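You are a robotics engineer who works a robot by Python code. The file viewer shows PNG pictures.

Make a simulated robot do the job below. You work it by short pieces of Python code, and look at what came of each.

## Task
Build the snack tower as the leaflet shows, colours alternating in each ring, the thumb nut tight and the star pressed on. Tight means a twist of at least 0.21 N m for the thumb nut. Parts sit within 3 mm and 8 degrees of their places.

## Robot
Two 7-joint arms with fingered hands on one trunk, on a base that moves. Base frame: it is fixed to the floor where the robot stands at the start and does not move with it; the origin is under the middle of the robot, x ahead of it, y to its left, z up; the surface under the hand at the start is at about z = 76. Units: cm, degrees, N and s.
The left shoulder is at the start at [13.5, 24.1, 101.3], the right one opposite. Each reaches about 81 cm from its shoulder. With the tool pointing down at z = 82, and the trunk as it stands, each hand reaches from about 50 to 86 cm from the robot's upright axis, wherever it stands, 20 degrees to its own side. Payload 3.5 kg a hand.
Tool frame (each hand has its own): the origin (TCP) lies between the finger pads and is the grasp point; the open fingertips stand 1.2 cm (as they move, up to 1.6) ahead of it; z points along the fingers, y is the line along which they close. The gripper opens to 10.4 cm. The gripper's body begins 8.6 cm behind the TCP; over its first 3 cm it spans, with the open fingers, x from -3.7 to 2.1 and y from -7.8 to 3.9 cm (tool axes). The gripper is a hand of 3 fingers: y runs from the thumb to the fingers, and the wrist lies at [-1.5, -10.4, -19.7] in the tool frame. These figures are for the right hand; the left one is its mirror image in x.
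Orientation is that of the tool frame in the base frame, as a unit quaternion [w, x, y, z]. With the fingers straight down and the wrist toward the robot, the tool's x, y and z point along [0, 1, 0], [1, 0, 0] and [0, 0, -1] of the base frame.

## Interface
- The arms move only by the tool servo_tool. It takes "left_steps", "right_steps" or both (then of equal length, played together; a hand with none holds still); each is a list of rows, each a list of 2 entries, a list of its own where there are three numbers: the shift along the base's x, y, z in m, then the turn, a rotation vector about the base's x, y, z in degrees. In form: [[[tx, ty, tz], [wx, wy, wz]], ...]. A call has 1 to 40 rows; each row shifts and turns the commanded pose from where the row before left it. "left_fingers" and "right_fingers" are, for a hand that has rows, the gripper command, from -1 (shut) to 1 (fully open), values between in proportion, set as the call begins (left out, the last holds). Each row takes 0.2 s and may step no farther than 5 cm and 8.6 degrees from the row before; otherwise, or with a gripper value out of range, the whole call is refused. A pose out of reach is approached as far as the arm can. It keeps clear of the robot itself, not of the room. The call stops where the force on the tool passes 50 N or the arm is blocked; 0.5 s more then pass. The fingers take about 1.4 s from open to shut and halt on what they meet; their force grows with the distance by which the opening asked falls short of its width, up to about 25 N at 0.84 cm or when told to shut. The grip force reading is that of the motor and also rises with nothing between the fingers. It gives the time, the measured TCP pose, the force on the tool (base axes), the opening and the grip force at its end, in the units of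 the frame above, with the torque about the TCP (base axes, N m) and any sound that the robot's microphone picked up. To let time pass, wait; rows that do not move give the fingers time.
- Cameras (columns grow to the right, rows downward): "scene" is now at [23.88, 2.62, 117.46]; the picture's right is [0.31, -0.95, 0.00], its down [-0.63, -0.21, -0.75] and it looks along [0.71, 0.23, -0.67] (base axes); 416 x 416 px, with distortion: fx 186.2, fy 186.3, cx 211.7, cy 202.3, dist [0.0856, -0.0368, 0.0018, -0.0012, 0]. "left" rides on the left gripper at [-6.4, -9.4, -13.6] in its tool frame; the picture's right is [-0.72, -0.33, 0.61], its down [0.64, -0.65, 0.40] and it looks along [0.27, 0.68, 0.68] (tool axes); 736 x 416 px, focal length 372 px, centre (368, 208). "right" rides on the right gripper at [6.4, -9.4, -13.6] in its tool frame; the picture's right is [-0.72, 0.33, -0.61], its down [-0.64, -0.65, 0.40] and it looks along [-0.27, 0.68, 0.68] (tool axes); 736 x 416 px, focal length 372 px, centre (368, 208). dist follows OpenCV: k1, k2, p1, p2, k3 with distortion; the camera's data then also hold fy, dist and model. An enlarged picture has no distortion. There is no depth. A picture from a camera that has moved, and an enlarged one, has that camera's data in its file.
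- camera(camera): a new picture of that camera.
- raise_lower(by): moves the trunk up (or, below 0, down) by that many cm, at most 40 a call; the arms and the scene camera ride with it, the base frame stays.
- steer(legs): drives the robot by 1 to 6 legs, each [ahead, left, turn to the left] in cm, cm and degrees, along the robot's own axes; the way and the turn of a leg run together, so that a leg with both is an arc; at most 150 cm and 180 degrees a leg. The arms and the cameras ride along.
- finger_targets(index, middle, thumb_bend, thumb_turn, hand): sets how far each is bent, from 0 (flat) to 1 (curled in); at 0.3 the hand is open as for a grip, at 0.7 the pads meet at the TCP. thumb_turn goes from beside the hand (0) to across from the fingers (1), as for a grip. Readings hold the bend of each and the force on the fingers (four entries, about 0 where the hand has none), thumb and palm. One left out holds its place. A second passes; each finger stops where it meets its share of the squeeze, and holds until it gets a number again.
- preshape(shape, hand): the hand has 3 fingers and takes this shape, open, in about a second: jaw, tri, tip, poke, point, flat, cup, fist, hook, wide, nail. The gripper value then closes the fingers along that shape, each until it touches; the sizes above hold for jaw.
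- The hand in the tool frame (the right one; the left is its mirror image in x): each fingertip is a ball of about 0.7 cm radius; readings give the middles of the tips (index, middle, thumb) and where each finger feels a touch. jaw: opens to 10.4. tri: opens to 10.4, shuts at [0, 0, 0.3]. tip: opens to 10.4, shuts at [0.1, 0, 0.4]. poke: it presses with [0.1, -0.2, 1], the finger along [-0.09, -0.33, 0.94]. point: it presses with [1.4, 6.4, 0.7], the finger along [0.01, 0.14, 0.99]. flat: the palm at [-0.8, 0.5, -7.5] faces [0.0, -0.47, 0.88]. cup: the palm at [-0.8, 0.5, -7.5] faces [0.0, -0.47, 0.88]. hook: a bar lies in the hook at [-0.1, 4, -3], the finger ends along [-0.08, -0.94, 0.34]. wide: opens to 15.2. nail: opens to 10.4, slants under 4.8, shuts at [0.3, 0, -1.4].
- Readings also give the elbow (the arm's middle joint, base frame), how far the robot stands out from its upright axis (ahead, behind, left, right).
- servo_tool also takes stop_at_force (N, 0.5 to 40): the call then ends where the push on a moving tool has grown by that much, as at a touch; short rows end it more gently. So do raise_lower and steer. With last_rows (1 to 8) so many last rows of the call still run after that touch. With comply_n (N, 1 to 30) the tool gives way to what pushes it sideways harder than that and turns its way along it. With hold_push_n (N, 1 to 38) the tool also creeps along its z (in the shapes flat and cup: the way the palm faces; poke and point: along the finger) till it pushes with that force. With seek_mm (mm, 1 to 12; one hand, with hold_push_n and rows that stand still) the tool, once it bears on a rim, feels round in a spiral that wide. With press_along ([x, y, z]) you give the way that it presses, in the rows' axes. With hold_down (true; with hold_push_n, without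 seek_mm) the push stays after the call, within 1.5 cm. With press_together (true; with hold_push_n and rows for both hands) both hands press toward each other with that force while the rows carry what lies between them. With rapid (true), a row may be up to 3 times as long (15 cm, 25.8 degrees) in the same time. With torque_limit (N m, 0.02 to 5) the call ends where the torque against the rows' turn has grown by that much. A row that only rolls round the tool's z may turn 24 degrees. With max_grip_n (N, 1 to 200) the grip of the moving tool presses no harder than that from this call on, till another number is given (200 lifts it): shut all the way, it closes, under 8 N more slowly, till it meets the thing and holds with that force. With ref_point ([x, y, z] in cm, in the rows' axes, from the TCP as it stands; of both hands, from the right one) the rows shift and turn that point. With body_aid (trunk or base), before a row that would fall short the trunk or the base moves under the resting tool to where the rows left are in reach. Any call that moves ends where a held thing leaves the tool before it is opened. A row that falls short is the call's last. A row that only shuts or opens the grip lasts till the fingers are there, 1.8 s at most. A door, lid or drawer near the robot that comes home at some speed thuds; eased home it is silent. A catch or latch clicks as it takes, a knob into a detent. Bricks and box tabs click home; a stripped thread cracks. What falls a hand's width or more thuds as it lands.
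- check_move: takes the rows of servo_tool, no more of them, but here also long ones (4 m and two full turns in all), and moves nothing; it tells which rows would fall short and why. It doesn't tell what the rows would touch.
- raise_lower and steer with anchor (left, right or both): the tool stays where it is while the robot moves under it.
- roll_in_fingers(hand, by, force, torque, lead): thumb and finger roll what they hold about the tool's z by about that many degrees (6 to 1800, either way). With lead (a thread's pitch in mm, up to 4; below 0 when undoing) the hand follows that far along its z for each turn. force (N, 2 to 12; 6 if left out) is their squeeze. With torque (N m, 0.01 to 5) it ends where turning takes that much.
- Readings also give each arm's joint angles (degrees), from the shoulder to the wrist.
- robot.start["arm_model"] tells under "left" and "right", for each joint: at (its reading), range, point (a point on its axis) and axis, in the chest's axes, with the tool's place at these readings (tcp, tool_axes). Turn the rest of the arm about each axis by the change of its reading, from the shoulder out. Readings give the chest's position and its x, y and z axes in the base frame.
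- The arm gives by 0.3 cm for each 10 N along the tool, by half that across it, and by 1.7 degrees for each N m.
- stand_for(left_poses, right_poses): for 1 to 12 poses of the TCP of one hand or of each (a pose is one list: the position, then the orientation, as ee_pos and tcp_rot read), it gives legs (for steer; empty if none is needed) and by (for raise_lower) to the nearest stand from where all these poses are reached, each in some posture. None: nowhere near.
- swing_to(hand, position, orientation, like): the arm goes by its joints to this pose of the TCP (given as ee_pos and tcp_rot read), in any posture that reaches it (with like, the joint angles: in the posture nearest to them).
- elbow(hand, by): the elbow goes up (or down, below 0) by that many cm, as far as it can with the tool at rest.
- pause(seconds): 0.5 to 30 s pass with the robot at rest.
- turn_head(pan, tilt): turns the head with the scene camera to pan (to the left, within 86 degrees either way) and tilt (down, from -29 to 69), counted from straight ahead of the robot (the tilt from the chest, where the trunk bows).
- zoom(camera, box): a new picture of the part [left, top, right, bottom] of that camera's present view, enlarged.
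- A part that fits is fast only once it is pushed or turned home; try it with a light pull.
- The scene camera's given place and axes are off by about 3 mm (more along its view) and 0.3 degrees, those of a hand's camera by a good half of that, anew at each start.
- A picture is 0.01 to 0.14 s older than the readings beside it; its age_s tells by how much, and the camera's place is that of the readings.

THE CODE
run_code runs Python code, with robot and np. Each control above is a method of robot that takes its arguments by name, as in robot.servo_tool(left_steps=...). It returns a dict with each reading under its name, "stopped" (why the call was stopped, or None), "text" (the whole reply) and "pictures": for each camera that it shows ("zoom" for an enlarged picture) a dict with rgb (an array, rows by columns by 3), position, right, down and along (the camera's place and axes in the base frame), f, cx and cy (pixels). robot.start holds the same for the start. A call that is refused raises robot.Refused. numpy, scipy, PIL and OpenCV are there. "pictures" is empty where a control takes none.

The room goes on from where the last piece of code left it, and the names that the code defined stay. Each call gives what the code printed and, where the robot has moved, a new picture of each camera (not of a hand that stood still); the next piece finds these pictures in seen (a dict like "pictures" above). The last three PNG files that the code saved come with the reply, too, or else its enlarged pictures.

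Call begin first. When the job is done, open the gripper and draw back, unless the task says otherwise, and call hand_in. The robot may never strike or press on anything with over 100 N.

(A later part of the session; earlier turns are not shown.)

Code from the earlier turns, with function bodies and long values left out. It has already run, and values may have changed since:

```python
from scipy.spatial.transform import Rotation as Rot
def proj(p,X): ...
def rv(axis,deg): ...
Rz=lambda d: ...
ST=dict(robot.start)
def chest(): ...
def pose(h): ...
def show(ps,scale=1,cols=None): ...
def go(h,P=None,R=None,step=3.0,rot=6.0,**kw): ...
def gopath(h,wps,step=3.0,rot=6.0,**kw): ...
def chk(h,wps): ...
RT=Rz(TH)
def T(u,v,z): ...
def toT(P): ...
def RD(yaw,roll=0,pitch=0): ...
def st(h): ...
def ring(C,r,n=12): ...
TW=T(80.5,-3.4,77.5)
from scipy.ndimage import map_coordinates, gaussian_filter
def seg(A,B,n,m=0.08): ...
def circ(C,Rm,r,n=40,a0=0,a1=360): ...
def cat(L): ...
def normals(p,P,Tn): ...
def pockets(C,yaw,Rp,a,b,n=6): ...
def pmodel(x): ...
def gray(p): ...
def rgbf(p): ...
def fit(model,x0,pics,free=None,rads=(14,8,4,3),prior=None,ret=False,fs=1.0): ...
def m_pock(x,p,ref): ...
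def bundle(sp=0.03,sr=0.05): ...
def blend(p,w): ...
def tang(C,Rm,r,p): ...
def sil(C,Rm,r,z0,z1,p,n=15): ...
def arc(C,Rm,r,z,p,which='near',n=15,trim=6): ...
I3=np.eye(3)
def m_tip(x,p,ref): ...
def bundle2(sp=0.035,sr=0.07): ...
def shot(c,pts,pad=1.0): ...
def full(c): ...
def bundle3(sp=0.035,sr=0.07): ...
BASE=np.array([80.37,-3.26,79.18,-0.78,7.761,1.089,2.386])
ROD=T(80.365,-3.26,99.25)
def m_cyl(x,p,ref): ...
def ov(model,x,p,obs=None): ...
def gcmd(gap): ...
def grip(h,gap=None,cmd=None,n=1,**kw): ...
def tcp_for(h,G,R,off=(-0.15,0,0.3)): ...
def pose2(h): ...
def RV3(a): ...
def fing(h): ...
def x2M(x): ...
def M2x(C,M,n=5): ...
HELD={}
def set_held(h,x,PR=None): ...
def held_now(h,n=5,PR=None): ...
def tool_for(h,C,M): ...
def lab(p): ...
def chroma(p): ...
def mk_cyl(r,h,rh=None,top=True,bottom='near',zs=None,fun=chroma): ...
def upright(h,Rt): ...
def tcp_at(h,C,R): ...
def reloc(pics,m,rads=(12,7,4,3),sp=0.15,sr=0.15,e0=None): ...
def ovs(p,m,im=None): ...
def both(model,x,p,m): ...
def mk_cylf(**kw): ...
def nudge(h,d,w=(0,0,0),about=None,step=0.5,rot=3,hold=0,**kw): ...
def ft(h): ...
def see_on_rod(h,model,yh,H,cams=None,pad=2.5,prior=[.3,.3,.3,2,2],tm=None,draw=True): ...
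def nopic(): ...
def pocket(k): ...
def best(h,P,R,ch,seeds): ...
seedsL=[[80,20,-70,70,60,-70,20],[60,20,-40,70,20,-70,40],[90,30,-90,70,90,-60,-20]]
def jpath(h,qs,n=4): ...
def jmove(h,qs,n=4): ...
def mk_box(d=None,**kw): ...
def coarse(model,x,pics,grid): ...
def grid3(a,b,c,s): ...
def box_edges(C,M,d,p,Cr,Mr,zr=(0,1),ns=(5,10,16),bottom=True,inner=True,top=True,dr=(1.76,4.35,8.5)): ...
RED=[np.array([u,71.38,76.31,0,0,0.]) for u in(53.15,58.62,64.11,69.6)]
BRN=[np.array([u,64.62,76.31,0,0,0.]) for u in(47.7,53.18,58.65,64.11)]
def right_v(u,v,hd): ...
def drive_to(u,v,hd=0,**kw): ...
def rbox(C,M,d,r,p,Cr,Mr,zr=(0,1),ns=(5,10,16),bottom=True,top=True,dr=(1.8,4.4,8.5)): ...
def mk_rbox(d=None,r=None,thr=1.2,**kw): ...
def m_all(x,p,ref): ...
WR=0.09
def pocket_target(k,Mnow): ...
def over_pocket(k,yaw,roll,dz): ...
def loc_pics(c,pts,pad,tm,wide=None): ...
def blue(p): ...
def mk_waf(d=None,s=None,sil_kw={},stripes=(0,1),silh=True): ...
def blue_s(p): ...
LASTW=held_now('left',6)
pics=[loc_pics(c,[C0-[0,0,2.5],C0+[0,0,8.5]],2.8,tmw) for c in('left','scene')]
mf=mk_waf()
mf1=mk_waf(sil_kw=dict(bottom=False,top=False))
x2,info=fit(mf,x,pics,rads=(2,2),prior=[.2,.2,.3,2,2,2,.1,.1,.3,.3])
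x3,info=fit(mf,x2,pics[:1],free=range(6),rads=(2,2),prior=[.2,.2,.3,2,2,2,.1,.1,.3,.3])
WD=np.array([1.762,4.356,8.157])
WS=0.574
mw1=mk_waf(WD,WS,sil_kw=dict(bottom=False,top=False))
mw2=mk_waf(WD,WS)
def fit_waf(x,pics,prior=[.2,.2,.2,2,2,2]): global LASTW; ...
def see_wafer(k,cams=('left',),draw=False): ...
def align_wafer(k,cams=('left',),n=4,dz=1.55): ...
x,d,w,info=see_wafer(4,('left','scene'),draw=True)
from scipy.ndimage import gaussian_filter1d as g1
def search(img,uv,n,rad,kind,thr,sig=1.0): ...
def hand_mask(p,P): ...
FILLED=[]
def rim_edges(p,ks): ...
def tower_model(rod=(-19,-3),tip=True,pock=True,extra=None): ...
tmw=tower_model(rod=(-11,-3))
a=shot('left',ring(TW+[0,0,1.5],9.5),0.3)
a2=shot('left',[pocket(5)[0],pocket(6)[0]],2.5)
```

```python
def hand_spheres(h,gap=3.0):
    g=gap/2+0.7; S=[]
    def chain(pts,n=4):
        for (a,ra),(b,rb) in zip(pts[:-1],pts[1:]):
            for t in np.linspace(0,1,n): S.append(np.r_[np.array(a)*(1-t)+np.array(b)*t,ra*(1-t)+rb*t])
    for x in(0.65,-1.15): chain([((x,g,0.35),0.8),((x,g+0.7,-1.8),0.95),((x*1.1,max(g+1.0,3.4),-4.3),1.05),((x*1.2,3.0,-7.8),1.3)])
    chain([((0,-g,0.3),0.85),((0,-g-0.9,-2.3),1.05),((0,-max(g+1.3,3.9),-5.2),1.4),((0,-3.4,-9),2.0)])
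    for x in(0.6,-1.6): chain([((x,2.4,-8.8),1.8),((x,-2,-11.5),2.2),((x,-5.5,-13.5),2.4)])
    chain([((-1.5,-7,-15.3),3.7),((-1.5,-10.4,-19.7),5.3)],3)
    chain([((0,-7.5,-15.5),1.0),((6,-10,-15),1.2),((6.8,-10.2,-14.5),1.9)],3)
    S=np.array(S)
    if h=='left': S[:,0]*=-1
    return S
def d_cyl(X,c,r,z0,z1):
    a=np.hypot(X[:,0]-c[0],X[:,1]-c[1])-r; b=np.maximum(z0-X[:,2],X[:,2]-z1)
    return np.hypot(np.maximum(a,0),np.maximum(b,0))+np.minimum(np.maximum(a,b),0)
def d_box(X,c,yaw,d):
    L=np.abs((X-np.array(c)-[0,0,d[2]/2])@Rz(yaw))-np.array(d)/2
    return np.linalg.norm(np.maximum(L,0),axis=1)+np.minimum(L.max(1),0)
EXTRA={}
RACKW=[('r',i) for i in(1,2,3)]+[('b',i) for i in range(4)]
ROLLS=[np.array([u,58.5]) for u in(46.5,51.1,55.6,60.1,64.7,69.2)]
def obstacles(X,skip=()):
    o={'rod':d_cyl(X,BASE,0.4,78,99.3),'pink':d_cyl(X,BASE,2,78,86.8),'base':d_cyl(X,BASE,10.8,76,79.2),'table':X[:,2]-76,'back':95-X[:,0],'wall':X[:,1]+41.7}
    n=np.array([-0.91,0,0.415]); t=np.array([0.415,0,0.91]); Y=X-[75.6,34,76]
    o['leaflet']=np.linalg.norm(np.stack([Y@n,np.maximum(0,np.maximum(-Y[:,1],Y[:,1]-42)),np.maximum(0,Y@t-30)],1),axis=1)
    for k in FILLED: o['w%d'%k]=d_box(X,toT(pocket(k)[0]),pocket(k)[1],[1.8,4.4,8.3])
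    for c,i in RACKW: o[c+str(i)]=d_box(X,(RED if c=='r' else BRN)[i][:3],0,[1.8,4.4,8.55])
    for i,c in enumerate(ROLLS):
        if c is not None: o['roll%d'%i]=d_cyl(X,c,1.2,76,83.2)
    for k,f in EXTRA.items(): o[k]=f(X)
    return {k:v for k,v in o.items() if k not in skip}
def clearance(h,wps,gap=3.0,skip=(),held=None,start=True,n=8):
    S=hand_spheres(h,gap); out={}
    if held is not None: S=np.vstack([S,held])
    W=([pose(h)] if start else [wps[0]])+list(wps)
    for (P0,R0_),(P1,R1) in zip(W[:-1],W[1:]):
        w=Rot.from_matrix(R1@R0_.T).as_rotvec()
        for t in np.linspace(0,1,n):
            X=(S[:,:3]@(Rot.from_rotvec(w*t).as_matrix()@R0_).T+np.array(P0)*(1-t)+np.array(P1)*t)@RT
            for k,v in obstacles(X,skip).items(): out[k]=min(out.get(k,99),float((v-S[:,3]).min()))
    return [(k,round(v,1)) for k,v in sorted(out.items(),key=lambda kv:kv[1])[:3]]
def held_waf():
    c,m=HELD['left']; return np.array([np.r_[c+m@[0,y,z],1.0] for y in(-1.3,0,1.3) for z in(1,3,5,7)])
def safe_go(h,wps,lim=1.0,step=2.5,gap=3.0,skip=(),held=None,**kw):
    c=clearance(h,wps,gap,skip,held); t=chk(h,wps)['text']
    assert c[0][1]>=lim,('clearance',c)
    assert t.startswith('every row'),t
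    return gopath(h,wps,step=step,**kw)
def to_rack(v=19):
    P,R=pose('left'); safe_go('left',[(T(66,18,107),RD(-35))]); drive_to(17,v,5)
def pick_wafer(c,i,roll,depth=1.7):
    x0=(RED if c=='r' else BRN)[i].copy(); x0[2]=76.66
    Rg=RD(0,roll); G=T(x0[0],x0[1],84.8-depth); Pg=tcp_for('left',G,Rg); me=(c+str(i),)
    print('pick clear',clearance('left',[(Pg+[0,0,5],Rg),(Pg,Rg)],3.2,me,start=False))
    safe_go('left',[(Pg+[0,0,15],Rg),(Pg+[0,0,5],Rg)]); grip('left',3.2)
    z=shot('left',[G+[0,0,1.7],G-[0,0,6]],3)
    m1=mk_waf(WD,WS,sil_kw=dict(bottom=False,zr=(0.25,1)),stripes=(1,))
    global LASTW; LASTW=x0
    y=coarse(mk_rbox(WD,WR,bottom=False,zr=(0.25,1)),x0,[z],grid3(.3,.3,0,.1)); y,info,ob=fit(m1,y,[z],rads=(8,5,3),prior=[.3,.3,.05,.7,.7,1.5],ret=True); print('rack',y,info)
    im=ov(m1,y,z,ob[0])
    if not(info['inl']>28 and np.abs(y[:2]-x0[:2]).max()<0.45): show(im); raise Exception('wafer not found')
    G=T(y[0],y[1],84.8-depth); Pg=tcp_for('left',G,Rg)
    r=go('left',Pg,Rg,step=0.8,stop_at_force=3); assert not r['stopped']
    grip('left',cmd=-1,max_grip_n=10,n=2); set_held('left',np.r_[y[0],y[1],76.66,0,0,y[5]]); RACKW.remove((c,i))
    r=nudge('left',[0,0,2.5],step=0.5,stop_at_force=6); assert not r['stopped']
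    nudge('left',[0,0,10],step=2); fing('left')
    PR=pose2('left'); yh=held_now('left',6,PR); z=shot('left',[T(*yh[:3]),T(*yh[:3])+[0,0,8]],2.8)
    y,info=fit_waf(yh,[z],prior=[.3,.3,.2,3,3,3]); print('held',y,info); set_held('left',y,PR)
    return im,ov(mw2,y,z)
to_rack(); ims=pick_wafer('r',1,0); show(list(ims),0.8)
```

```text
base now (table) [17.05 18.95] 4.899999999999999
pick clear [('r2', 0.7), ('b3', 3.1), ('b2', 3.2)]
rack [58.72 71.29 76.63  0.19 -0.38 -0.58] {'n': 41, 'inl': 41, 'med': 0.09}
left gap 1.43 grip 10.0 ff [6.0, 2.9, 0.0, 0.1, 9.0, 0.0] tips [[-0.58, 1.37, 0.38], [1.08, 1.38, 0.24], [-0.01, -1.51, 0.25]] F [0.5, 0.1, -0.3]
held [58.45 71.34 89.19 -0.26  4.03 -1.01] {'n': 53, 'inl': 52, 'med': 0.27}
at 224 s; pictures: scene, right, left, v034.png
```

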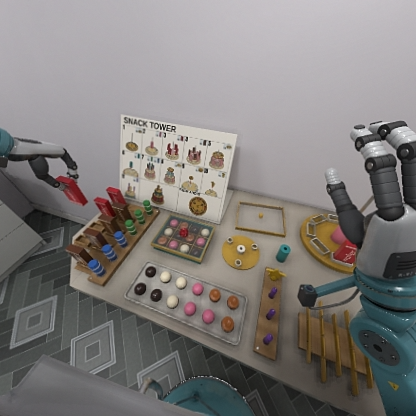

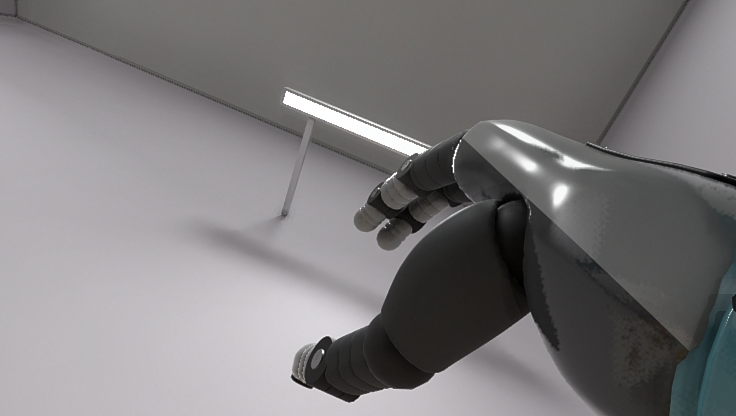

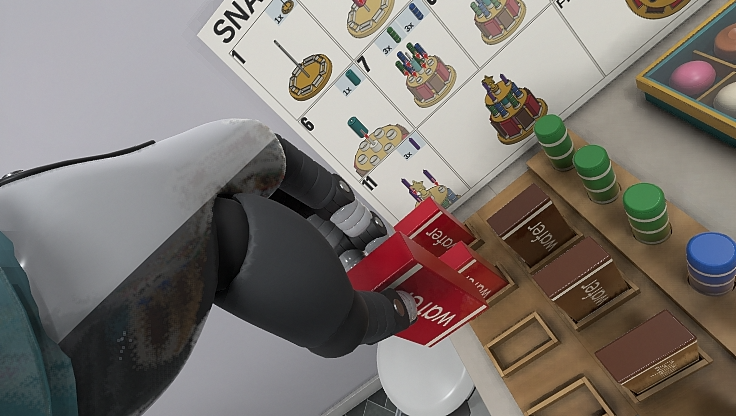

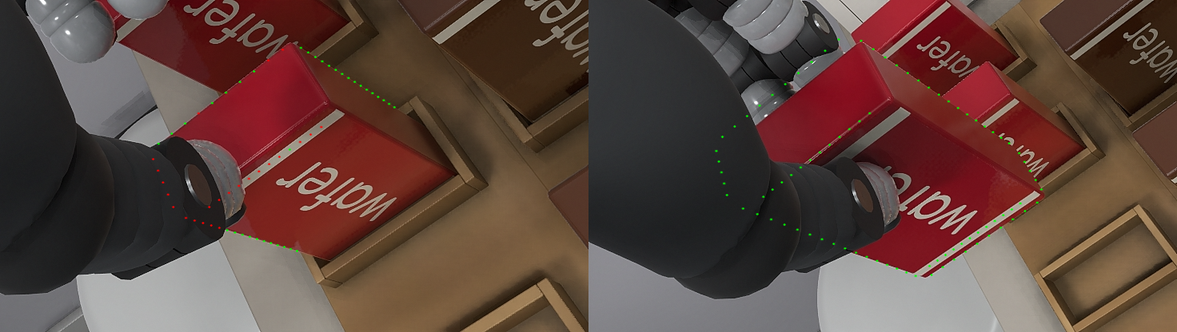

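```python
def mk_waf(d=None,s=None,sil_kw={},stripes=(0,1),silh=True):
    def m(x,p,ref):
        C,M=x2M(x[:6]); Cr,Mr=x2M(ref[:6]); dd=x[6:9] if d is None else d; ss=x[9] if s is None else s
        L=[(*rbox(C,M,dd,WR,p,Cr,Mr,**sil_kw),lab,'edge',1.2)] if silh else []
        c=Mr.T@(p['position']-Cr)
        if abs(c[0])>2.5:
            sx=np.sign(c[0])*dd[0]/2
            for i in stripes:
                zz=(ss,dd[2]-ss)[i]; uv=proj(p,[Cr+Mr@[sx,0,zz],Cr+Mr@[sx,0,zz+0.33],Cr+Mr@[sx,1,zz]])
                t=uv[2]-uv[0]; t/=np.linalg.norm(t); wpx=abs(np.cross(np.r_[t,0],np.r_[uv[1]-uv[0],0])[2])
                L.append((*seg(C+M@[sx,-1.9,zz],C+M@[sx,1.9,zz],12),blue,('ridge',max(1.2,0.5*wpx)),5.0))
        return L
    return m
mw1=mk_waf(WD,WS,sil_kw=dict(bottom=False,top=False)); mw2=mk_waf(WD,WS)
def fit_waf(x,pics,prior=[.3,.3,.2,3,3,3],wide=False):
    starts=[np.array(x)]
    if wide:
        C,M=x2M(x); G=C+M@[0,0,6.3]
        for a in(-6,-3,3,6):
            M2=M@rv([0,1,0],a); starts.append(M2x(G-M2@[0,0,6.3],M2,6))
        for a in(-3,3):
            M2=M@rv([1,0,0],a); starts.append(M2x(G-M2@[0,0,6.3],M2,6))
    b=None
    for s in starts:
        y,info=fit(mw1,s,pics[:1],rads=(16,8,4),prior=prior); y,info=fit(mw2,y,pics,rads=(3,2,2),prior=prior)
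        sc=info['inl']-30*info['med']
        if b is None or sc>b[0]: b=(sc,y,info)
    return b[1],b[2]
PR=pose2('left'); yh=held_now('left',6,PR); z=shot('left',[T(*yh[:3]),T(*yh[:3])+[0,0,8]],2.8)
y,info=fit_waf(yh,[z],wide=True); print(y,info); set_held('left',y,PR); show(ov(mw2,y,z))
```

```text
[58.4  71.31 89.32 -0.27  4.05 -1.23] {'n': 43, 'inl': 43, 'med': 0.3}
at 224 s; pictures: v035.png
```

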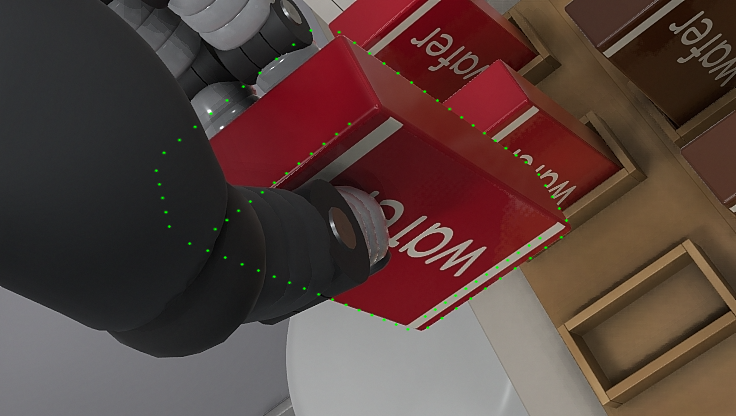

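```python
def fit_waf(x,pics,prior=[.3,.3,.3,3,3,3],wide=False,verbose=False):
    starts=[np.array(x)]
    if wide:
        C,M=x2M(x); G=C+M@[0,0,6.6]
        for dz in(0,-0.25):
            for a,b in((-4,0),(-2,0),(0,0),(2,0),(4,0),(0,3),(0,-3)):
                M2=M@rv([0,1,0],a)@rv([1,0,0],b); starts.append(M2x(G-M2@[0,0,6.6-dz],M2,6))
    b=None
    for s in starts:
        y,info=fit(mw1,s,pics[:1],rads=(16,8,4),prior=prior); y,info=fit(mw2,y,pics,rads=(3,2,2),prior=prior)
        sc=info['inl']-30*info['med']
        if verbose: print(y,info)
        if b is None or sc>b[0]: b=(sc,y,info)
    return b[1],b[2]
P,R=PR; y0=M2x(P+R@[0.15,-0.05,6.9],RT,6)
y,info=fit_waf(y0,[z],wide=True,verbose=True); print(y,info); set_held('left',y,PR); print(HELD['left'][0]); show(ov(mw2,y,z))
```

```text
[58.59 71.4  88.95  1.11  0.64 -0.78] {'n': 49, 'inl': 49, 'med': 0.1}
[58.86 71.46 89.43  1.42 -0.34  8.54] {'n': 38, 'inl': 37, 'med': 0.18}
[58.57 71.39 88.99  0.92  1.12 -0.84] {'n': 56, 'inl': 56, 'med': 0.05}
[58.59 71.4  88.95  1.11  0.64 -0.78] {'n': 49, 'inl': 49, 'med': 0.1}
[58.56 71.38 89.01  0.91  1.06 -0.86] {'n': 63, 'inl': 63, 'med': 0.09}
[58.56 71.38 89.02  0.94  1.04 -0.84] {'n': 57, 'inl': 57, 'med': 0.06}
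[58.58 71.39 88.98  1.06  0.71 -0.81] {'n': 49, 'inl': 49, 'med': 0.08}
[58.56 71.38 89.01  0.93  1.05 -0.86] {'n': 62, 'inl': 62, 'med': 0.08}
[58.86 71.34 89.12  1.67 -1.63 20.81] {'n': 32, 'inl': 31, 'med': 0.17}
[58.59 71.4  88.95  1.17  0.6  -0.76] {'n': 50, 'inl': 50, 'med': 0.12}
[58.59 71.4  88.95  1.18  0.59 -0.75] {'n': 47, 'inl': 47, 'med': 0.11}
[58.58 71.39 88.97  1.08  0.71 -0.8 ] {'n': 51, 'inl': 51, 'med': 0.07}
[58.37 71.32 88.59 -0.28  4.05 -1.59] {'n': 29, 'inl': 29, 'med': 0.14}
[58.59 71.4  88.94  1.16  0.6  -0.76] {'n': 51, 'inl': 51, 'med': 0.12}
[58.57 71.39 88.99  0.93  1.12 -0.85] {'n': 58, 'inl': 58, 'med': 0.05}
[58.56 71.38 89.01  0.91  1.06 -0.86] {'n': 63, 'inl': 63, 'med': 0.09}
[ 0.17 -0.07  6.94]
at 224 s; pictures: v036.png
```

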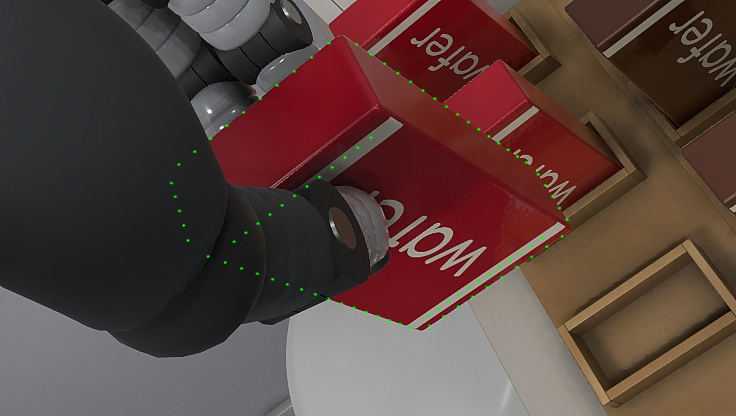

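```python
def fit_waf(x,pics,prior=[.3,.3,.3,3,3,3],wide=False,verbose=False):
    starts=[np.array(x)]
    if wide:
        C,M=x2M(x); G=C+M@[0,0,6.6]
        for dz in(0,-0.2):
            for a,b in((-3,0),(0,0),(2,0),(4,0),(1,3),(1,-3)):
                M2=M@rv([0,1,0],a)@rv([1,0,0],b); starts.append(M2x(G-M2@[0,0,6.6-dz],M2,6))
    b=None
    for s in starts:
        y,info=fit(mw1,s,pics[:1],rads=(16,8,4) if wide else (8,5,3),prior=prior); y,info=fit(mw2,y,pics,rads=(3,3,2,2),prior=prior)
        sc=info['inl']-30*info['med']
        if b is None or sc>b[0]: b=(sc,y,info)
    return b[1],b[2]
def to_tower(stand=(17,6,-20)):
    safe_go('left',[(T(58,52,107),RD(-10))],step=2,held=held_waf()); drive_to(*stand)
def approach_pocket(k,yaw,roll,via=()):
    P,R,C,M=over_pocket(k,yaw,roll,2.4); hw=held_waf()
    wps=list(via)+[(P+[0,0,11],R),(P+[0,0,2],R)]
    print('path',clearance('left',wps,1.8,held=hw),'seat',clearance('left',[(P,R),(P-[0,0,2.4],R)],3.0,start=False))
    safe_go('left',wps,step=2,gap=1.8,held=hw); r=go('left',P,R,step=1,stop_at_force=3); st('left'); assert not r['stopped']
def seat_wafer(k,cams=('left',)):
    x,d,w=align_wafer(k,cams)
    z0=pose('left')[0][2]
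    r=nudge('left',[0,0,d[2]-0.5],step=0.12,stop_at_force=2.5); ft('left')
    dz=z0-pose('left')[0][2]; print('went down',round(dz,2),'of',round(-d[2],2)); return -d[2]-dz
def release(k):
    grip('left',3.0); r=nudge('left',[0,0,4],step=0.8,stop_at_force=3); assert not r['stopped']; nudge('left',[0,0,9],step=2); FILLED.append(k)
to_tower(); approach_pocket(2,-90,0,via=[(T(76,12,106),RD(-80))])
x,d,w,info=see_wafer(2,('left','scene'),draw=True)
```

```text
base now (table) [16.77  5.88] -20.0
path [('rod', 3.1), ('base', 3.2), ('pink', 4.0)] seat [('pink', 2.0), ('rod', 3.1), ('base', 4.5)]
left T [80.59  4.52 87.19] rv [ -1.4  -0.1 -89.9] F [0.0, 0.2, -1.2] gap 1.33 grip 9.8 q [ 79  41 -63  73  97 -69 -46] elb [ 61.6  34.  104.5] wr [ 82.3  15.3 106.6]
  left [-0.02  0.02 -0.06 -0.01 -0.04  0.02] {'n': 146, 'inl': 140, 'med': 0.25}
  scene [ 0.11 -0.08  0.01 -0.07 -0.03  0.02] {'n': 250, 'inl': 242, 'med': 0.11}
wafer [ 80.39   4.56  80.19  -2.09   1.36 -92.57] {'n': 108, 'inl': 105, 'med': 0.14} to go [ 0.08 -0.06 -2.23] [ 0.45 -2.19  1.8 ]
at 236 s; pictures: scene, right, left, v037.png
```

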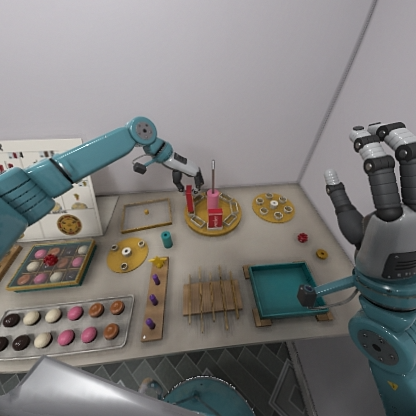

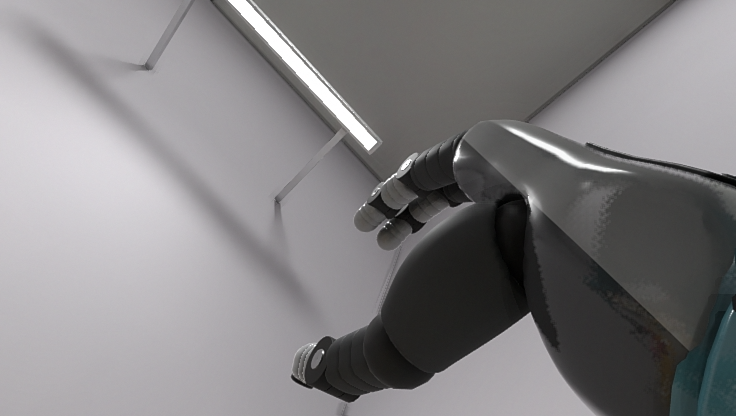

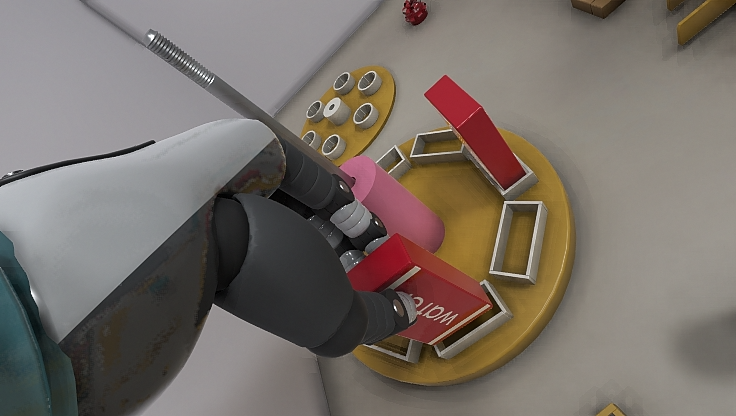

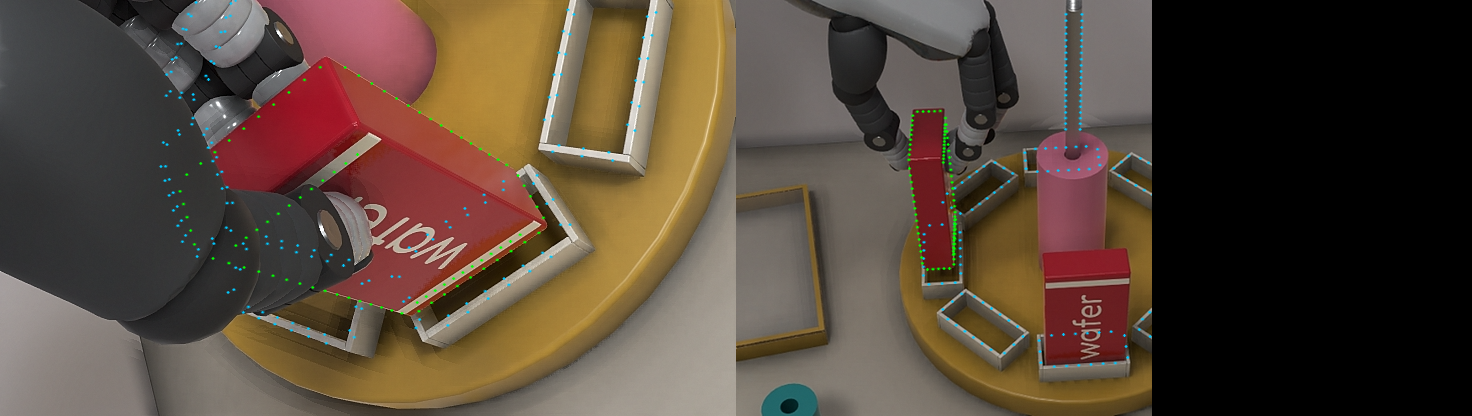

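```python
rest=seat_wafer(2,('left','scene'))
if rest<0.4:
    release(2); st('left')
show(shot('scene',[TW+[0,0,9],TW-[0,0,2]],11))
```

```text
left [-0.02  0.03 -0.05 -0.   -0.03  0.03] {'n': 147, 'inl': 141, 'med': 0.26}
  scene [ 0.11 -0.07  0.02 -0.07 -0.03  0.01] {'n': 254, 'inl': 245, 'med': 0.11}
wafer [ 80.39   4.55  80.19  -2.1    1.35 -92.54] {'n': 108, 'inl': 105, 'med': 0.13} to go [ 0.08 -0.05 -2.23] [ 0.46 -2.19  1.77]
  left [-0.11  0.09  0.03 -0.05  0.02  0.03] {'n': 137, 'inl': 130, 'med': 0.26}
  scene [ 0.1  -0.06  0.03 -0.05 -0.01  0.02] {'n': 244, 'inl': 235, 'med': 0.1}
wafer [ 80.49   4.49  79.55  -0.04   0.08 -91.2 ] {'n': 105, 'inl': 104, 'med': 0.2} to go [-0.02  0.01 -1.59] [-0.03 -0.08  0.42]
STOPPED: stopped in row 16 (left hand): the force on the tool changed by as much as was asked; the commanded pose now lies on the row's line, as far along as the tool got
left [80.4   4.32 84.94] F [0.14 0.28 0.9 ] T [ 0.01  0.02 -0.01] gap 1.22 [6.5, 2.4, 0.1, 0.0, 9.0, 0.1]
went down 1.65 of 1.59
left T [80.38  4.63 97.91] rv [  0.5  -1.7 -88.3] F [0.0, 0.5, 0.6] gap 2.8 grip 0.1 q [ 88  42 -58  78  96 -78 -36] elb [ 62.4  34.1 108.7] wr [ 81.   15.1 117.5]
at 246 s; pictures: scene, left, v038.png
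```

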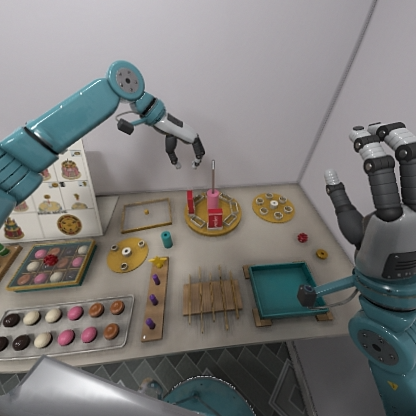

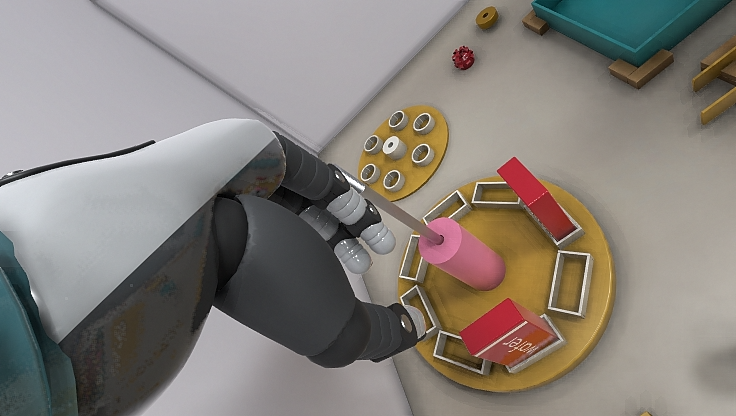

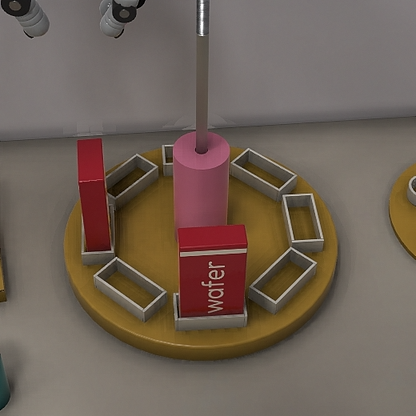

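```python
def test_opt(k,yaw,roll,filled=None):
    global FILLED; f0=list(FILLED)
    if filled is not None: FILLED=list(filled)
    R=RD(yaw+BASE[3],roll); P=tcp_for('left',pocket(k)[0]+[0,0,8.157-1.6],R)
    c=clearance('left',[(P+[0,0,13],R),(P,R)],3.0,start=False,n=14); FILLED=f0
    q,e=best('left',P,R,chest(),seedsL); return c,round(e,1),q.round(0)
for k,yaw,roll in[(0,0,-40),(0,0,-45),(0,0,-50),(0,0,40),(6,-90,35),(6,-90,40),(6,-90,45)]: print(k,yaw,roll,test_opt(k,yaw,roll))
for k,yaw,roll in[(1,45,-40),(1,45,-45),(1,45,-50),(7,-45,35),(7,-45,40),(7,-45,45),(5,45,0),(3,-45,0)]: print(k,yaw,roll,test_opt(k,yaw,roll,[0,2,4,6]))
```

```text
0 0 -40 ([('pink', 1.8), ('back', 2.4), ('rod', 2.7)], 0.0, array([ 80.,  39., -82.,  79.,  48., -33.,  89.]))
0 0 -45 ([('pink', 1.9), ('back', 2.4), ('w2', 2.6)], 0.0, array([ 77.,  40., -80.,  79.,  48., -28.,  90.]))
0 0 -50 ([('pink', 2.0), ('w2', 2.1), ('back', 2.4)], 0.0, array([ 74.,  41., -78.,  78.,  48., -23.,  90.]))
0 0 40 ([('pink', 1.9), ('back', 2.4), ('rod', 3.4)], 1.7, array([ 88., -13., -89.,  20.,  29., -83.,  46.]))
6 -90 35 ([('pink', 1.8), ('rod', 3.3), ('w4', 3.4)], 0.0, array([ 80.,  27., -80.,  88.,  44., -46., -12.]))
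6 -90 40 ([('pink', 1.9), ('w4', 2.9), ('rod', 3.4)], 0.0, array([ 80.,  27., -83.,  91.,  35., -46.,  -6.]))
6 -90 45 ([('pink', 2.0), ('w4', 2.4), ('rod', 3.6)], 0.0, array([ 87.,  27., -95.,  93.,  26., -43.,   8.]))
1 45 -40 ([('w2', 1.3), ('pink', 1.8), ('w0', 2.4)], 0.0, array([ 42.,  13., -27.,  97., -14., -83., 102.]))
1 45 -45 ([('w2', 1.1), ('pink', 1.9), ('w0', 2.5)], 0.0, array([ 38.,  12., -25.,  99., -17., -78., 104.]))
1 45 -50 ([('w2', 0.7), ('pink', 2.0), ('w0', 2.5)], 0.0, array([ 48.,  29., -48., 100.,  -7., -78., 129.]))
7 -45 35 ([('w6', 1.3), ('pink', 1.8), ('w0', 2.7)], 0.0, array([ 86.,  10., -86.,  67.,  27., -70.,  30.]))
7 -45 40 ([('w6', 1.1), ('pink', 1.9), ('w0', 2.7)], 0.0, array([ 86.,   9., -89.,  66.,  24., -72.,  31.]))
7 -45 45 ([('w6', 0.8), ('pink', 2.0), ('w0', 2.7)], 0.0, array([  94.,    5., -107.,   65.,   32.,  -70.,   40.]))
5 45 0 ([('w4', 1.6), ('w6', 1.8), ('pink', 1.9)], 0.0, array([  91.,   -0.,  -91.,   63.,   51., -107.,  125.]))
3 -45 0 ([('w2', 1.6), ('w4', 1.8), ('pink', 1.9)], 0.0, array([ 91.,  49., -92., 108.,  55., -54.,  44.]))
at 246 s; pictures: none, as the robot has not moved
```

```python
def pick_wafer(c,i,roll,depth=1.75):
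    x0=(RED if c=='r' else BRN)[i].copy(); x0[2]=76.62
    Rg=RD(0,roll); G=T(x0[0],x0[1],84.8-depth); Pg=tcp_for('left',G,Rg); me=(c+str(i),)
    cl=clearance('left',[(Pg+[0,0,5],Rg),(Pg,Rg)],3.2,me,start=False); print('pick clear',cl); assert cl[0][1]>0.3
    safe_go('left',[(Pg+[0,0,15],Rg),(Pg+[0,0,5],Rg)]); grip('left',3.2)
    t=chk('left',[(Pg-[0,0,1],Rg)])['text']; assert t.startswith('every'),t
    z=shot('left',[G+[0,0,1.7],G-[0,0,6]],3)
    m1=mk_waf(WD,WS,sil_kw=dict(bottom=False,zr=(0.25,1)),stripes=(1,))
    y=coarse(mk_rbox(WD,WR,bottom=False,zr=(0.25,1)),x0,[z],grid3(.3,.3,0,.1)); y,info,ob=fit(m1,y,[z],rads=(8,5,3),prior=[.3,.3,.05,.7,.7,1.5],ret=True); print('rack',y,info)
    im=ov(m1,y,z,ob[0])
    if not(info['inl']>28 and np.abs(y[:2]-x0[:2]).max()<0.45): show(im); raise Exception('wafer not found')
    G=T(y[0],y[1],84.8-depth); Pg=tcp_for('left',G,Rg)
    r=go('left',Pg,Rg,step=0.8,stop_at_force=3); assert not r['stopped']
    grip('left',cmd=-1,max_grip_n=10,n=2); set_held('left',np.r_[y[0],y[1],76.55,0,0,y[5]]); RACKW.remove((c,i))
    r=nudge('left',[0,0,2.5],step=0.5,stop_at_force=6); assert not r['stopped']
    nudge('left',[0,0,10],step=2); fing('left')
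    PR=pose2('left'); yh=held_now('left',6,PR); z=shot('left',[T(*yh[:3]),T(*yh[:3])+[0,0,8]],2.8)
    y,info=fit_waf(yh,[z],wide=True); print('held',yh,y,info); set_held('left',y,PR)
    return im,ov(mw2,y,z)
safe_go('left',[(T(76,14,106),RD(-80))]); to_rack(27); ims=pick_wafer('r',2,-42); show(list(ims),0.8)
```

```text
base now (table) [17.4  27.36] 4.899999999999999
pick clear [('r3', 0.6), ('b3', 3.4), ('b2', 4.1)]
rack [64.06 71.41 76.62  0.08  0.11 -0.27] {'n': 28, 'inl': 27, 'med': 0.14}
Traceback (most recent call last):
  File "code71", line 21, in <module>
    safe_go('left',[(T(76,14,106),RD(-80))]); to_rack(27); ims=pick_wafer('r',2,-42); show(list(ims),0.8)
                                                               ~~~~~~~~~~^^^^^^^^^^^
  File "code71", line 12, in pick_wafer
    if not(info['inl']>28 and np.abs(y[:2]-x0[:2]).max()<0.45): show(im); raise Exception('wafer not found')
                                                                          ^^^^^^^^^^^^^^^^^^^^^^^^^^^^^^^^^^
Exception: wafer not found
at 256 s; pictures: scene, right, left, v039.png
```

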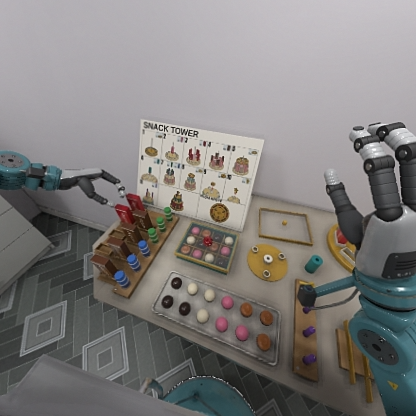

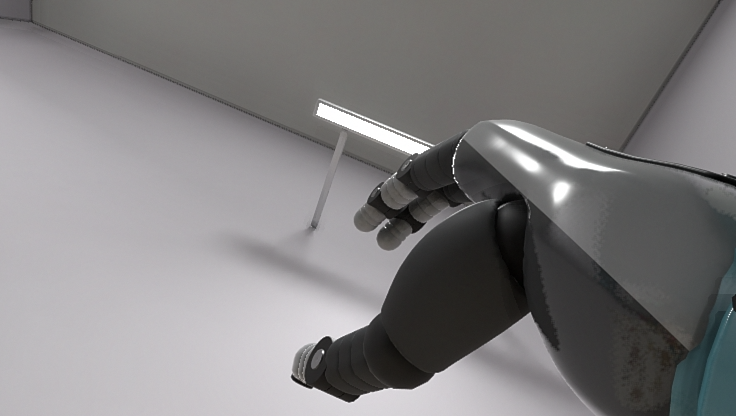

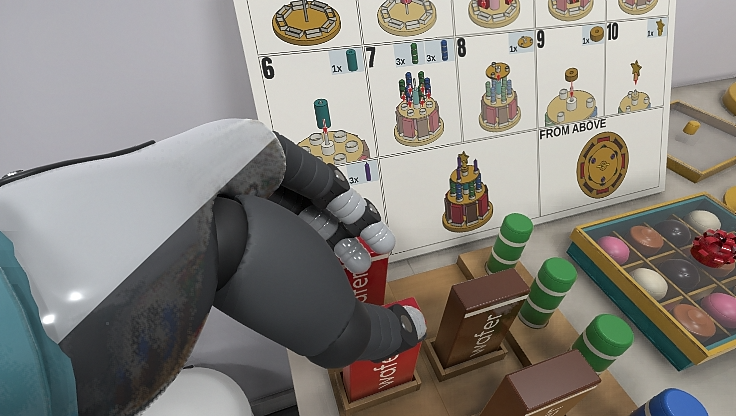

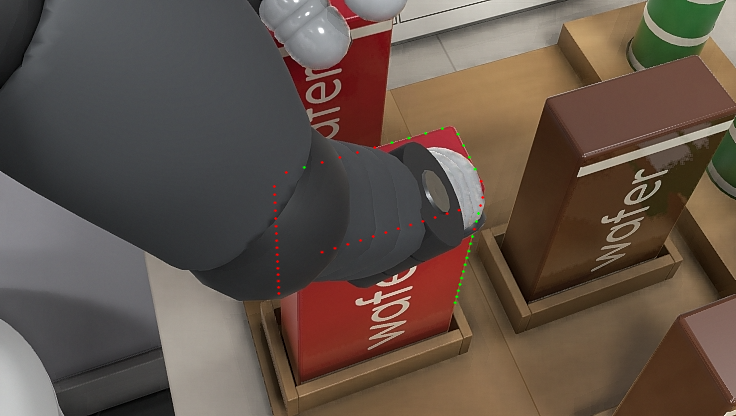

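```python
import inspect
def pick_wafer(c,i,roll,depth=1.75,hover=True):
    x0=(RED if c=='r' else BRN)[i].copy(); x0[2]=76.62
    Rg=RD(0,roll); G=T(x0[0],x0[1],84.8-depth); Pg=tcp_for('left',G,Rg); me=(c+str(i),)
    cl=clearance('left',[(Pg+[0,0,5],Rg),(Pg,Rg)],3.2,me,start=False); print('pick clear',cl); assert cl[0][1]>0.3
    if hover: safe_go('left',[(Pg+[0,0,15],Rg),(Pg+[0,0,5],Rg)]); grip('left',3.2)
    t=chk('left',[(Pg-[0,0,1],Rg)])['text']; assert t.startswith('every'),t
    z=shot('left',[G+[0,0,1.7],G-[0,0,6]],3)
    m1=mk_waf(WD,WS,sil_kw=dict(bottom=False,zr=(0.15,1)),stripes=(1,))
    y=coarse(mk_rbox(WD,WR,bottom=False,zr=(0.15,1)),x0,[z],grid3(.3,.3,0,.1)); y,info,ob=fit(m1,y,[z],rads=(8,5,3),prior=[.3,.3,.05,.7,.7,1.5],ret=True); print('rack',y,info)
    im=ov(m1,y,z,ob[0])
    if not(info['inl']>22 and np.abs(y[:2]-x0[:2]).max()<0.35): show(im); raise Exception('wafer not found')
    G=T(y[0],y[1],84.8-depth); Pg=tcp_for('left',G,Rg)
    r=go('left',Pg,Rg,step=0.8,stop_at_force=3); assert not r['stopped']
    grip('left',cmd=-1,max_grip_n=10,n=2); set_held('left',np.r_[y[0],y[1],76.55,0,0,y[5]]); RACKW.remove((c,i))
    r=nudge('left',[0,0,2.5],step=0.5,stop_at_force=6); assert not r['stopped']
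    nudge('left',[0,0,10],step=2); fing('left')
    PR=pose2('left'); yh=held_now('left',6,PR); z=shot('left',[T(*yh[:3]),T(*yh[:3])+[0,0,8]],2.8)
    y,info=fit_waf(yh,[z],wide=True); print('held',yh,y,info); set_held('left',y,PR)
    return im,ov(mw2,y,z)
ims=pick_wafer('r',2,-42,hover=False); show(ims[1])
```

```text
pick clear [('r3', 0.6), ('b3', 3.4), ('b2', 4.1)]
rack [64.06 71.4  76.62 -0.04  0.05 -0.07] {'n': 27, 'inl': 26, 'med': 0.07}
left gap 1.19 grip 10.1 ff [5.9, 4.0, 0.1, 0.1, 9.9, 0.0] tips [[-0.59, 1.35, 0.44], [1.28, 1.29, 0.45], [0.0, -1.45, 0.33]] F [0.0, 0.2, 0.2]
held [64.11 71.38 88.85 -0.   -0.06 -0.04] [64.11 71.39 88.79  0.52  0.99  0.87] {'n': 62, 'inl': 62, 'med': 0.08}
at 263 s; pictures: scene, left, v040.png
```

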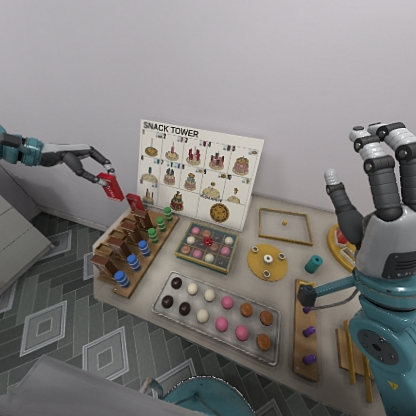

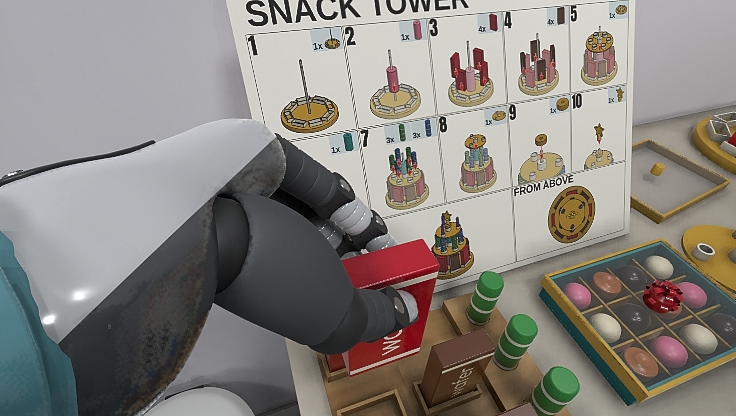

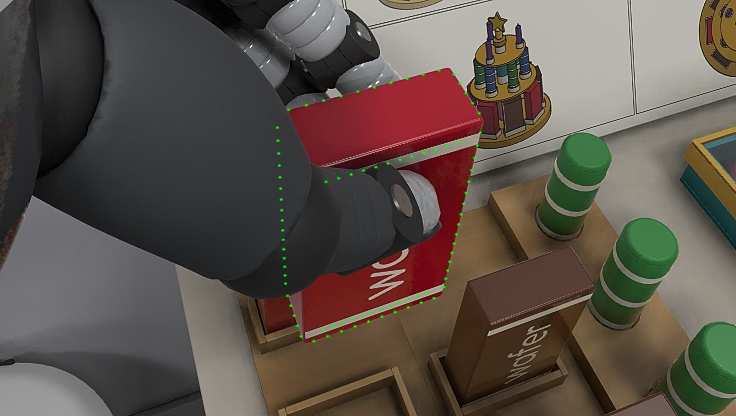

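```python
def to_tower(roll=0,stand=(17,6,-20)):
    x,y,h=ST['robot x, y, heading']; b=toT([x,y,0])
    safe_go('left',[(T(58,b[1]+33,107),RD(-10,roll))],step=2,held=held_waf()); drive_to(*stand)
to_tower(-42); st('left'); approach_pocket(0,0,-42,via=[(T(80,10,105),RD(-10,-42))])
x,d,w,info=see_wafer(0,('left','scene'),draw=True)
```

```text
base now (table) [17.16  5.57] -19.9
left T [ 67.67  18.63 106.94] rv [-40.6  12.7 -33.5] F [0.5, -0.1, -0.3] gap 1.32 grip 10.1 q [ 75  92 -49 114 128 -58  18] elb [ 45.9  53.1 114. ] wr [ 67.4  36.5 120.6]
path [('back', 2.4), ('base', 3.2), ('rod', 3.4)] seat [('pink', 1.8), ('back', 2.4), ('w2', 2.8)]
left T [87.93 -3.44 86.98] rv [-42.8  -0.2  -2.2] F [-0.1, -0.3, -0.3] gap 1.29 grip 10.1 q [ 70  38 -63  82  47 -39  78] elb [ 60.4  33.4 100.6] wr [ 77.7  11.5 100.3]
  left [-0.03 -0.09 -0.1   0.09  0.02 -0.03] {'n': 161, 'inl': 158, 'med': 0.22}
  scene [ 0.07 -0.03 -0.05 -0.05  0.01  0.03] {'n': 268, 'inl': 255, 'med': 0.14}
wafer [87.97 -3.49 80.29 -0.77  0.47 -2.15] {'n': 103, 'inl': 103, 'med': 0.16} to go [ 0.16  0.12 -2.33] [ 0.77 -0.47  1.37]
at 275 s; pictures: scene, right, left, v041.png
```

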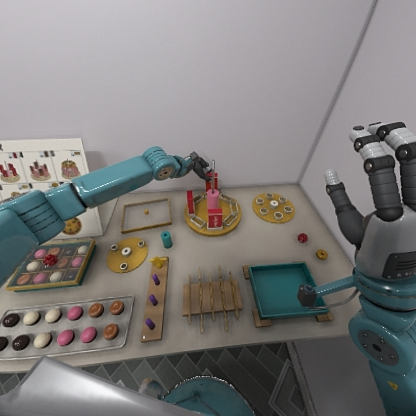

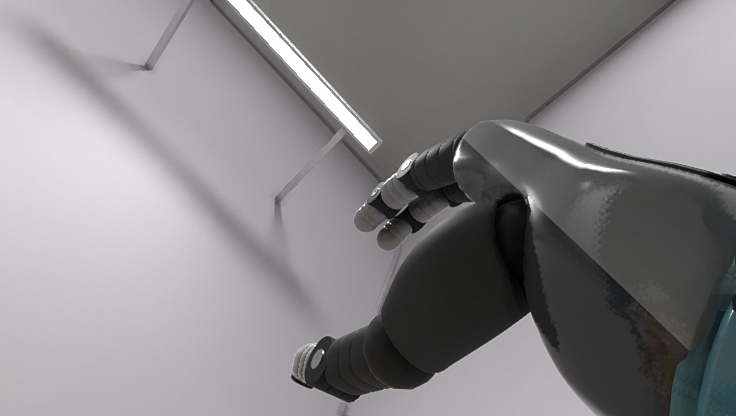

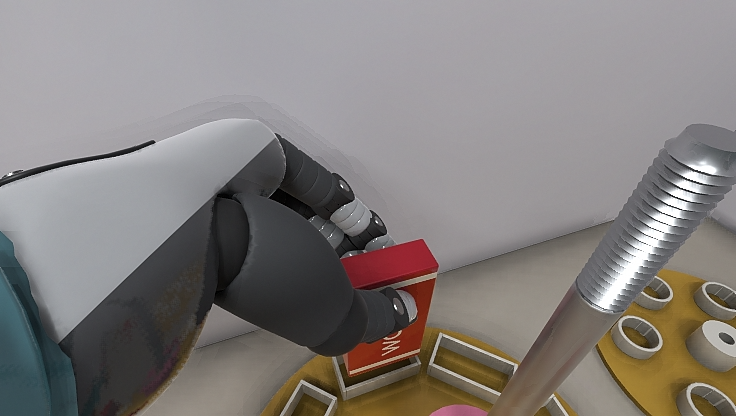

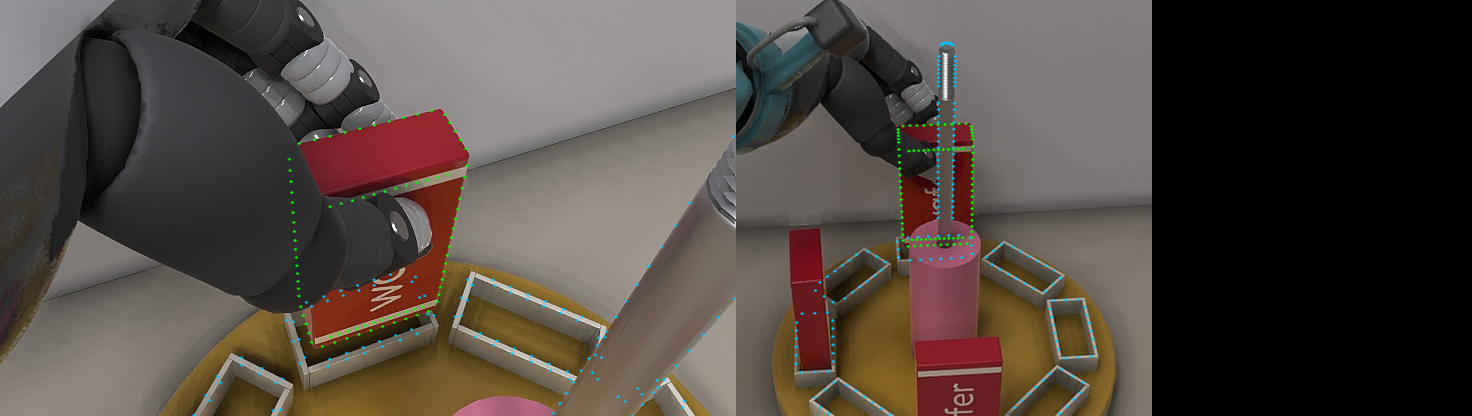

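```python
rest=seat_wafer(0,('left','scene'))
assert rest<0.4
release(0); st('left')
a=shot('scene',[TW+[0,0,9],TW-[0,0,2]],11)
safe_go('left',[(T(87,6,104),RD(0,-42)),(T(76,14,106),RD(-20,-20))]); to_rack(22); ims=pick_wafer('r',3,38); show([a,ims[1]],0.8)
```

```text
left [-0.03 -0.09 -0.1   0.08  0.02 -0.05] {'n': 163, 'inl': 159, 'med': 0.21}
  scene [ 0.06 -0.05 -0.03 -0.05  0.01  0.02] {'n': 270, 'inl': 259, 'med': 0.14}
wafer [87.97 -3.5  80.28 -0.8   0.51 -2.24] {'n': 101, 'inl': 101, 'med': 0.16} to go [ 0.16  0.13 -2.32] [ 0.8  -0.52  1.46]
  left [-0.   -0.03 -0.02 -0.02 -0.    0.04] {'n': 158, 'inl': 152, 'med': 0.21}
  scene [ 0.06 -0.06 -0.05 -0.07  0.02  0.03] {'n': 281, 'inl': 272, 'med': 0.13}
wafer [88.03 -3.32 79.54  1.47  1.12  1.82] {'n': 86, 'inl': 85, 'med': 0.14} to go [ 0.1  -0.04 -1.58] [-1.47 -1.11 -2.6 ]
  left [ 0.   -0.04 -0.04  0.01  0.07 -0.04] {'n': 162, 'inl': 155, 'med': 0.19}
  scene [ 0.07 -0.05 -0.03 -0.07 -0.01  0.03] {'n': 283, 'inl': 276, 'med': 0.15}
wafer [88.15 -3.33 79.52 -0.2  -0.78 -0.94] {'n': 97, 'inl': 97, 'med': 0.17} to go [-0.02 -0.03 -1.56] [0.21 0.78 0.16]
  left [-0.    0.04 -0.09  0.06 -0.03 -0.01] {'n': 160, 'inl': 155, 'med': 0.22}
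  scene [ 0.06 -0.05 -0.05 -0.06  0.02  0.04] {'n': 279, 'inl': 274, 'med': 0.12}
wafer [88.13 -3.31 79.45  0.38  0.25 -0.89] {'n': 100, 'inl': 100, 'med': 0.19} to go [ 0.   -0.05 -1.49] [-0.38 -0.24  0.11]
STOPPED: stopped in row 4 (left hand): the force on the tool changed by as much as was asked; the commanded pose now lies on the row's line, as far along as the tool got
left [87.97 -3.38 86.24] F [-0.62 -0.82  1.8 ] T [-0.   -0.02 -0.01] gap 1.24 [5.9, 3.6, 0.0, 0.0, 9.4, 0.0]
went down 0.15 of 1.49
Traceback (most recent call last):
  File "code74", line 3, in <module>
    assert rest<0.4
           ^^^^^^^^
AssertionError
at 280 s; pictures: scene, left, 467_zoom.png, 469_zoom.png, 471_zoom.png
```

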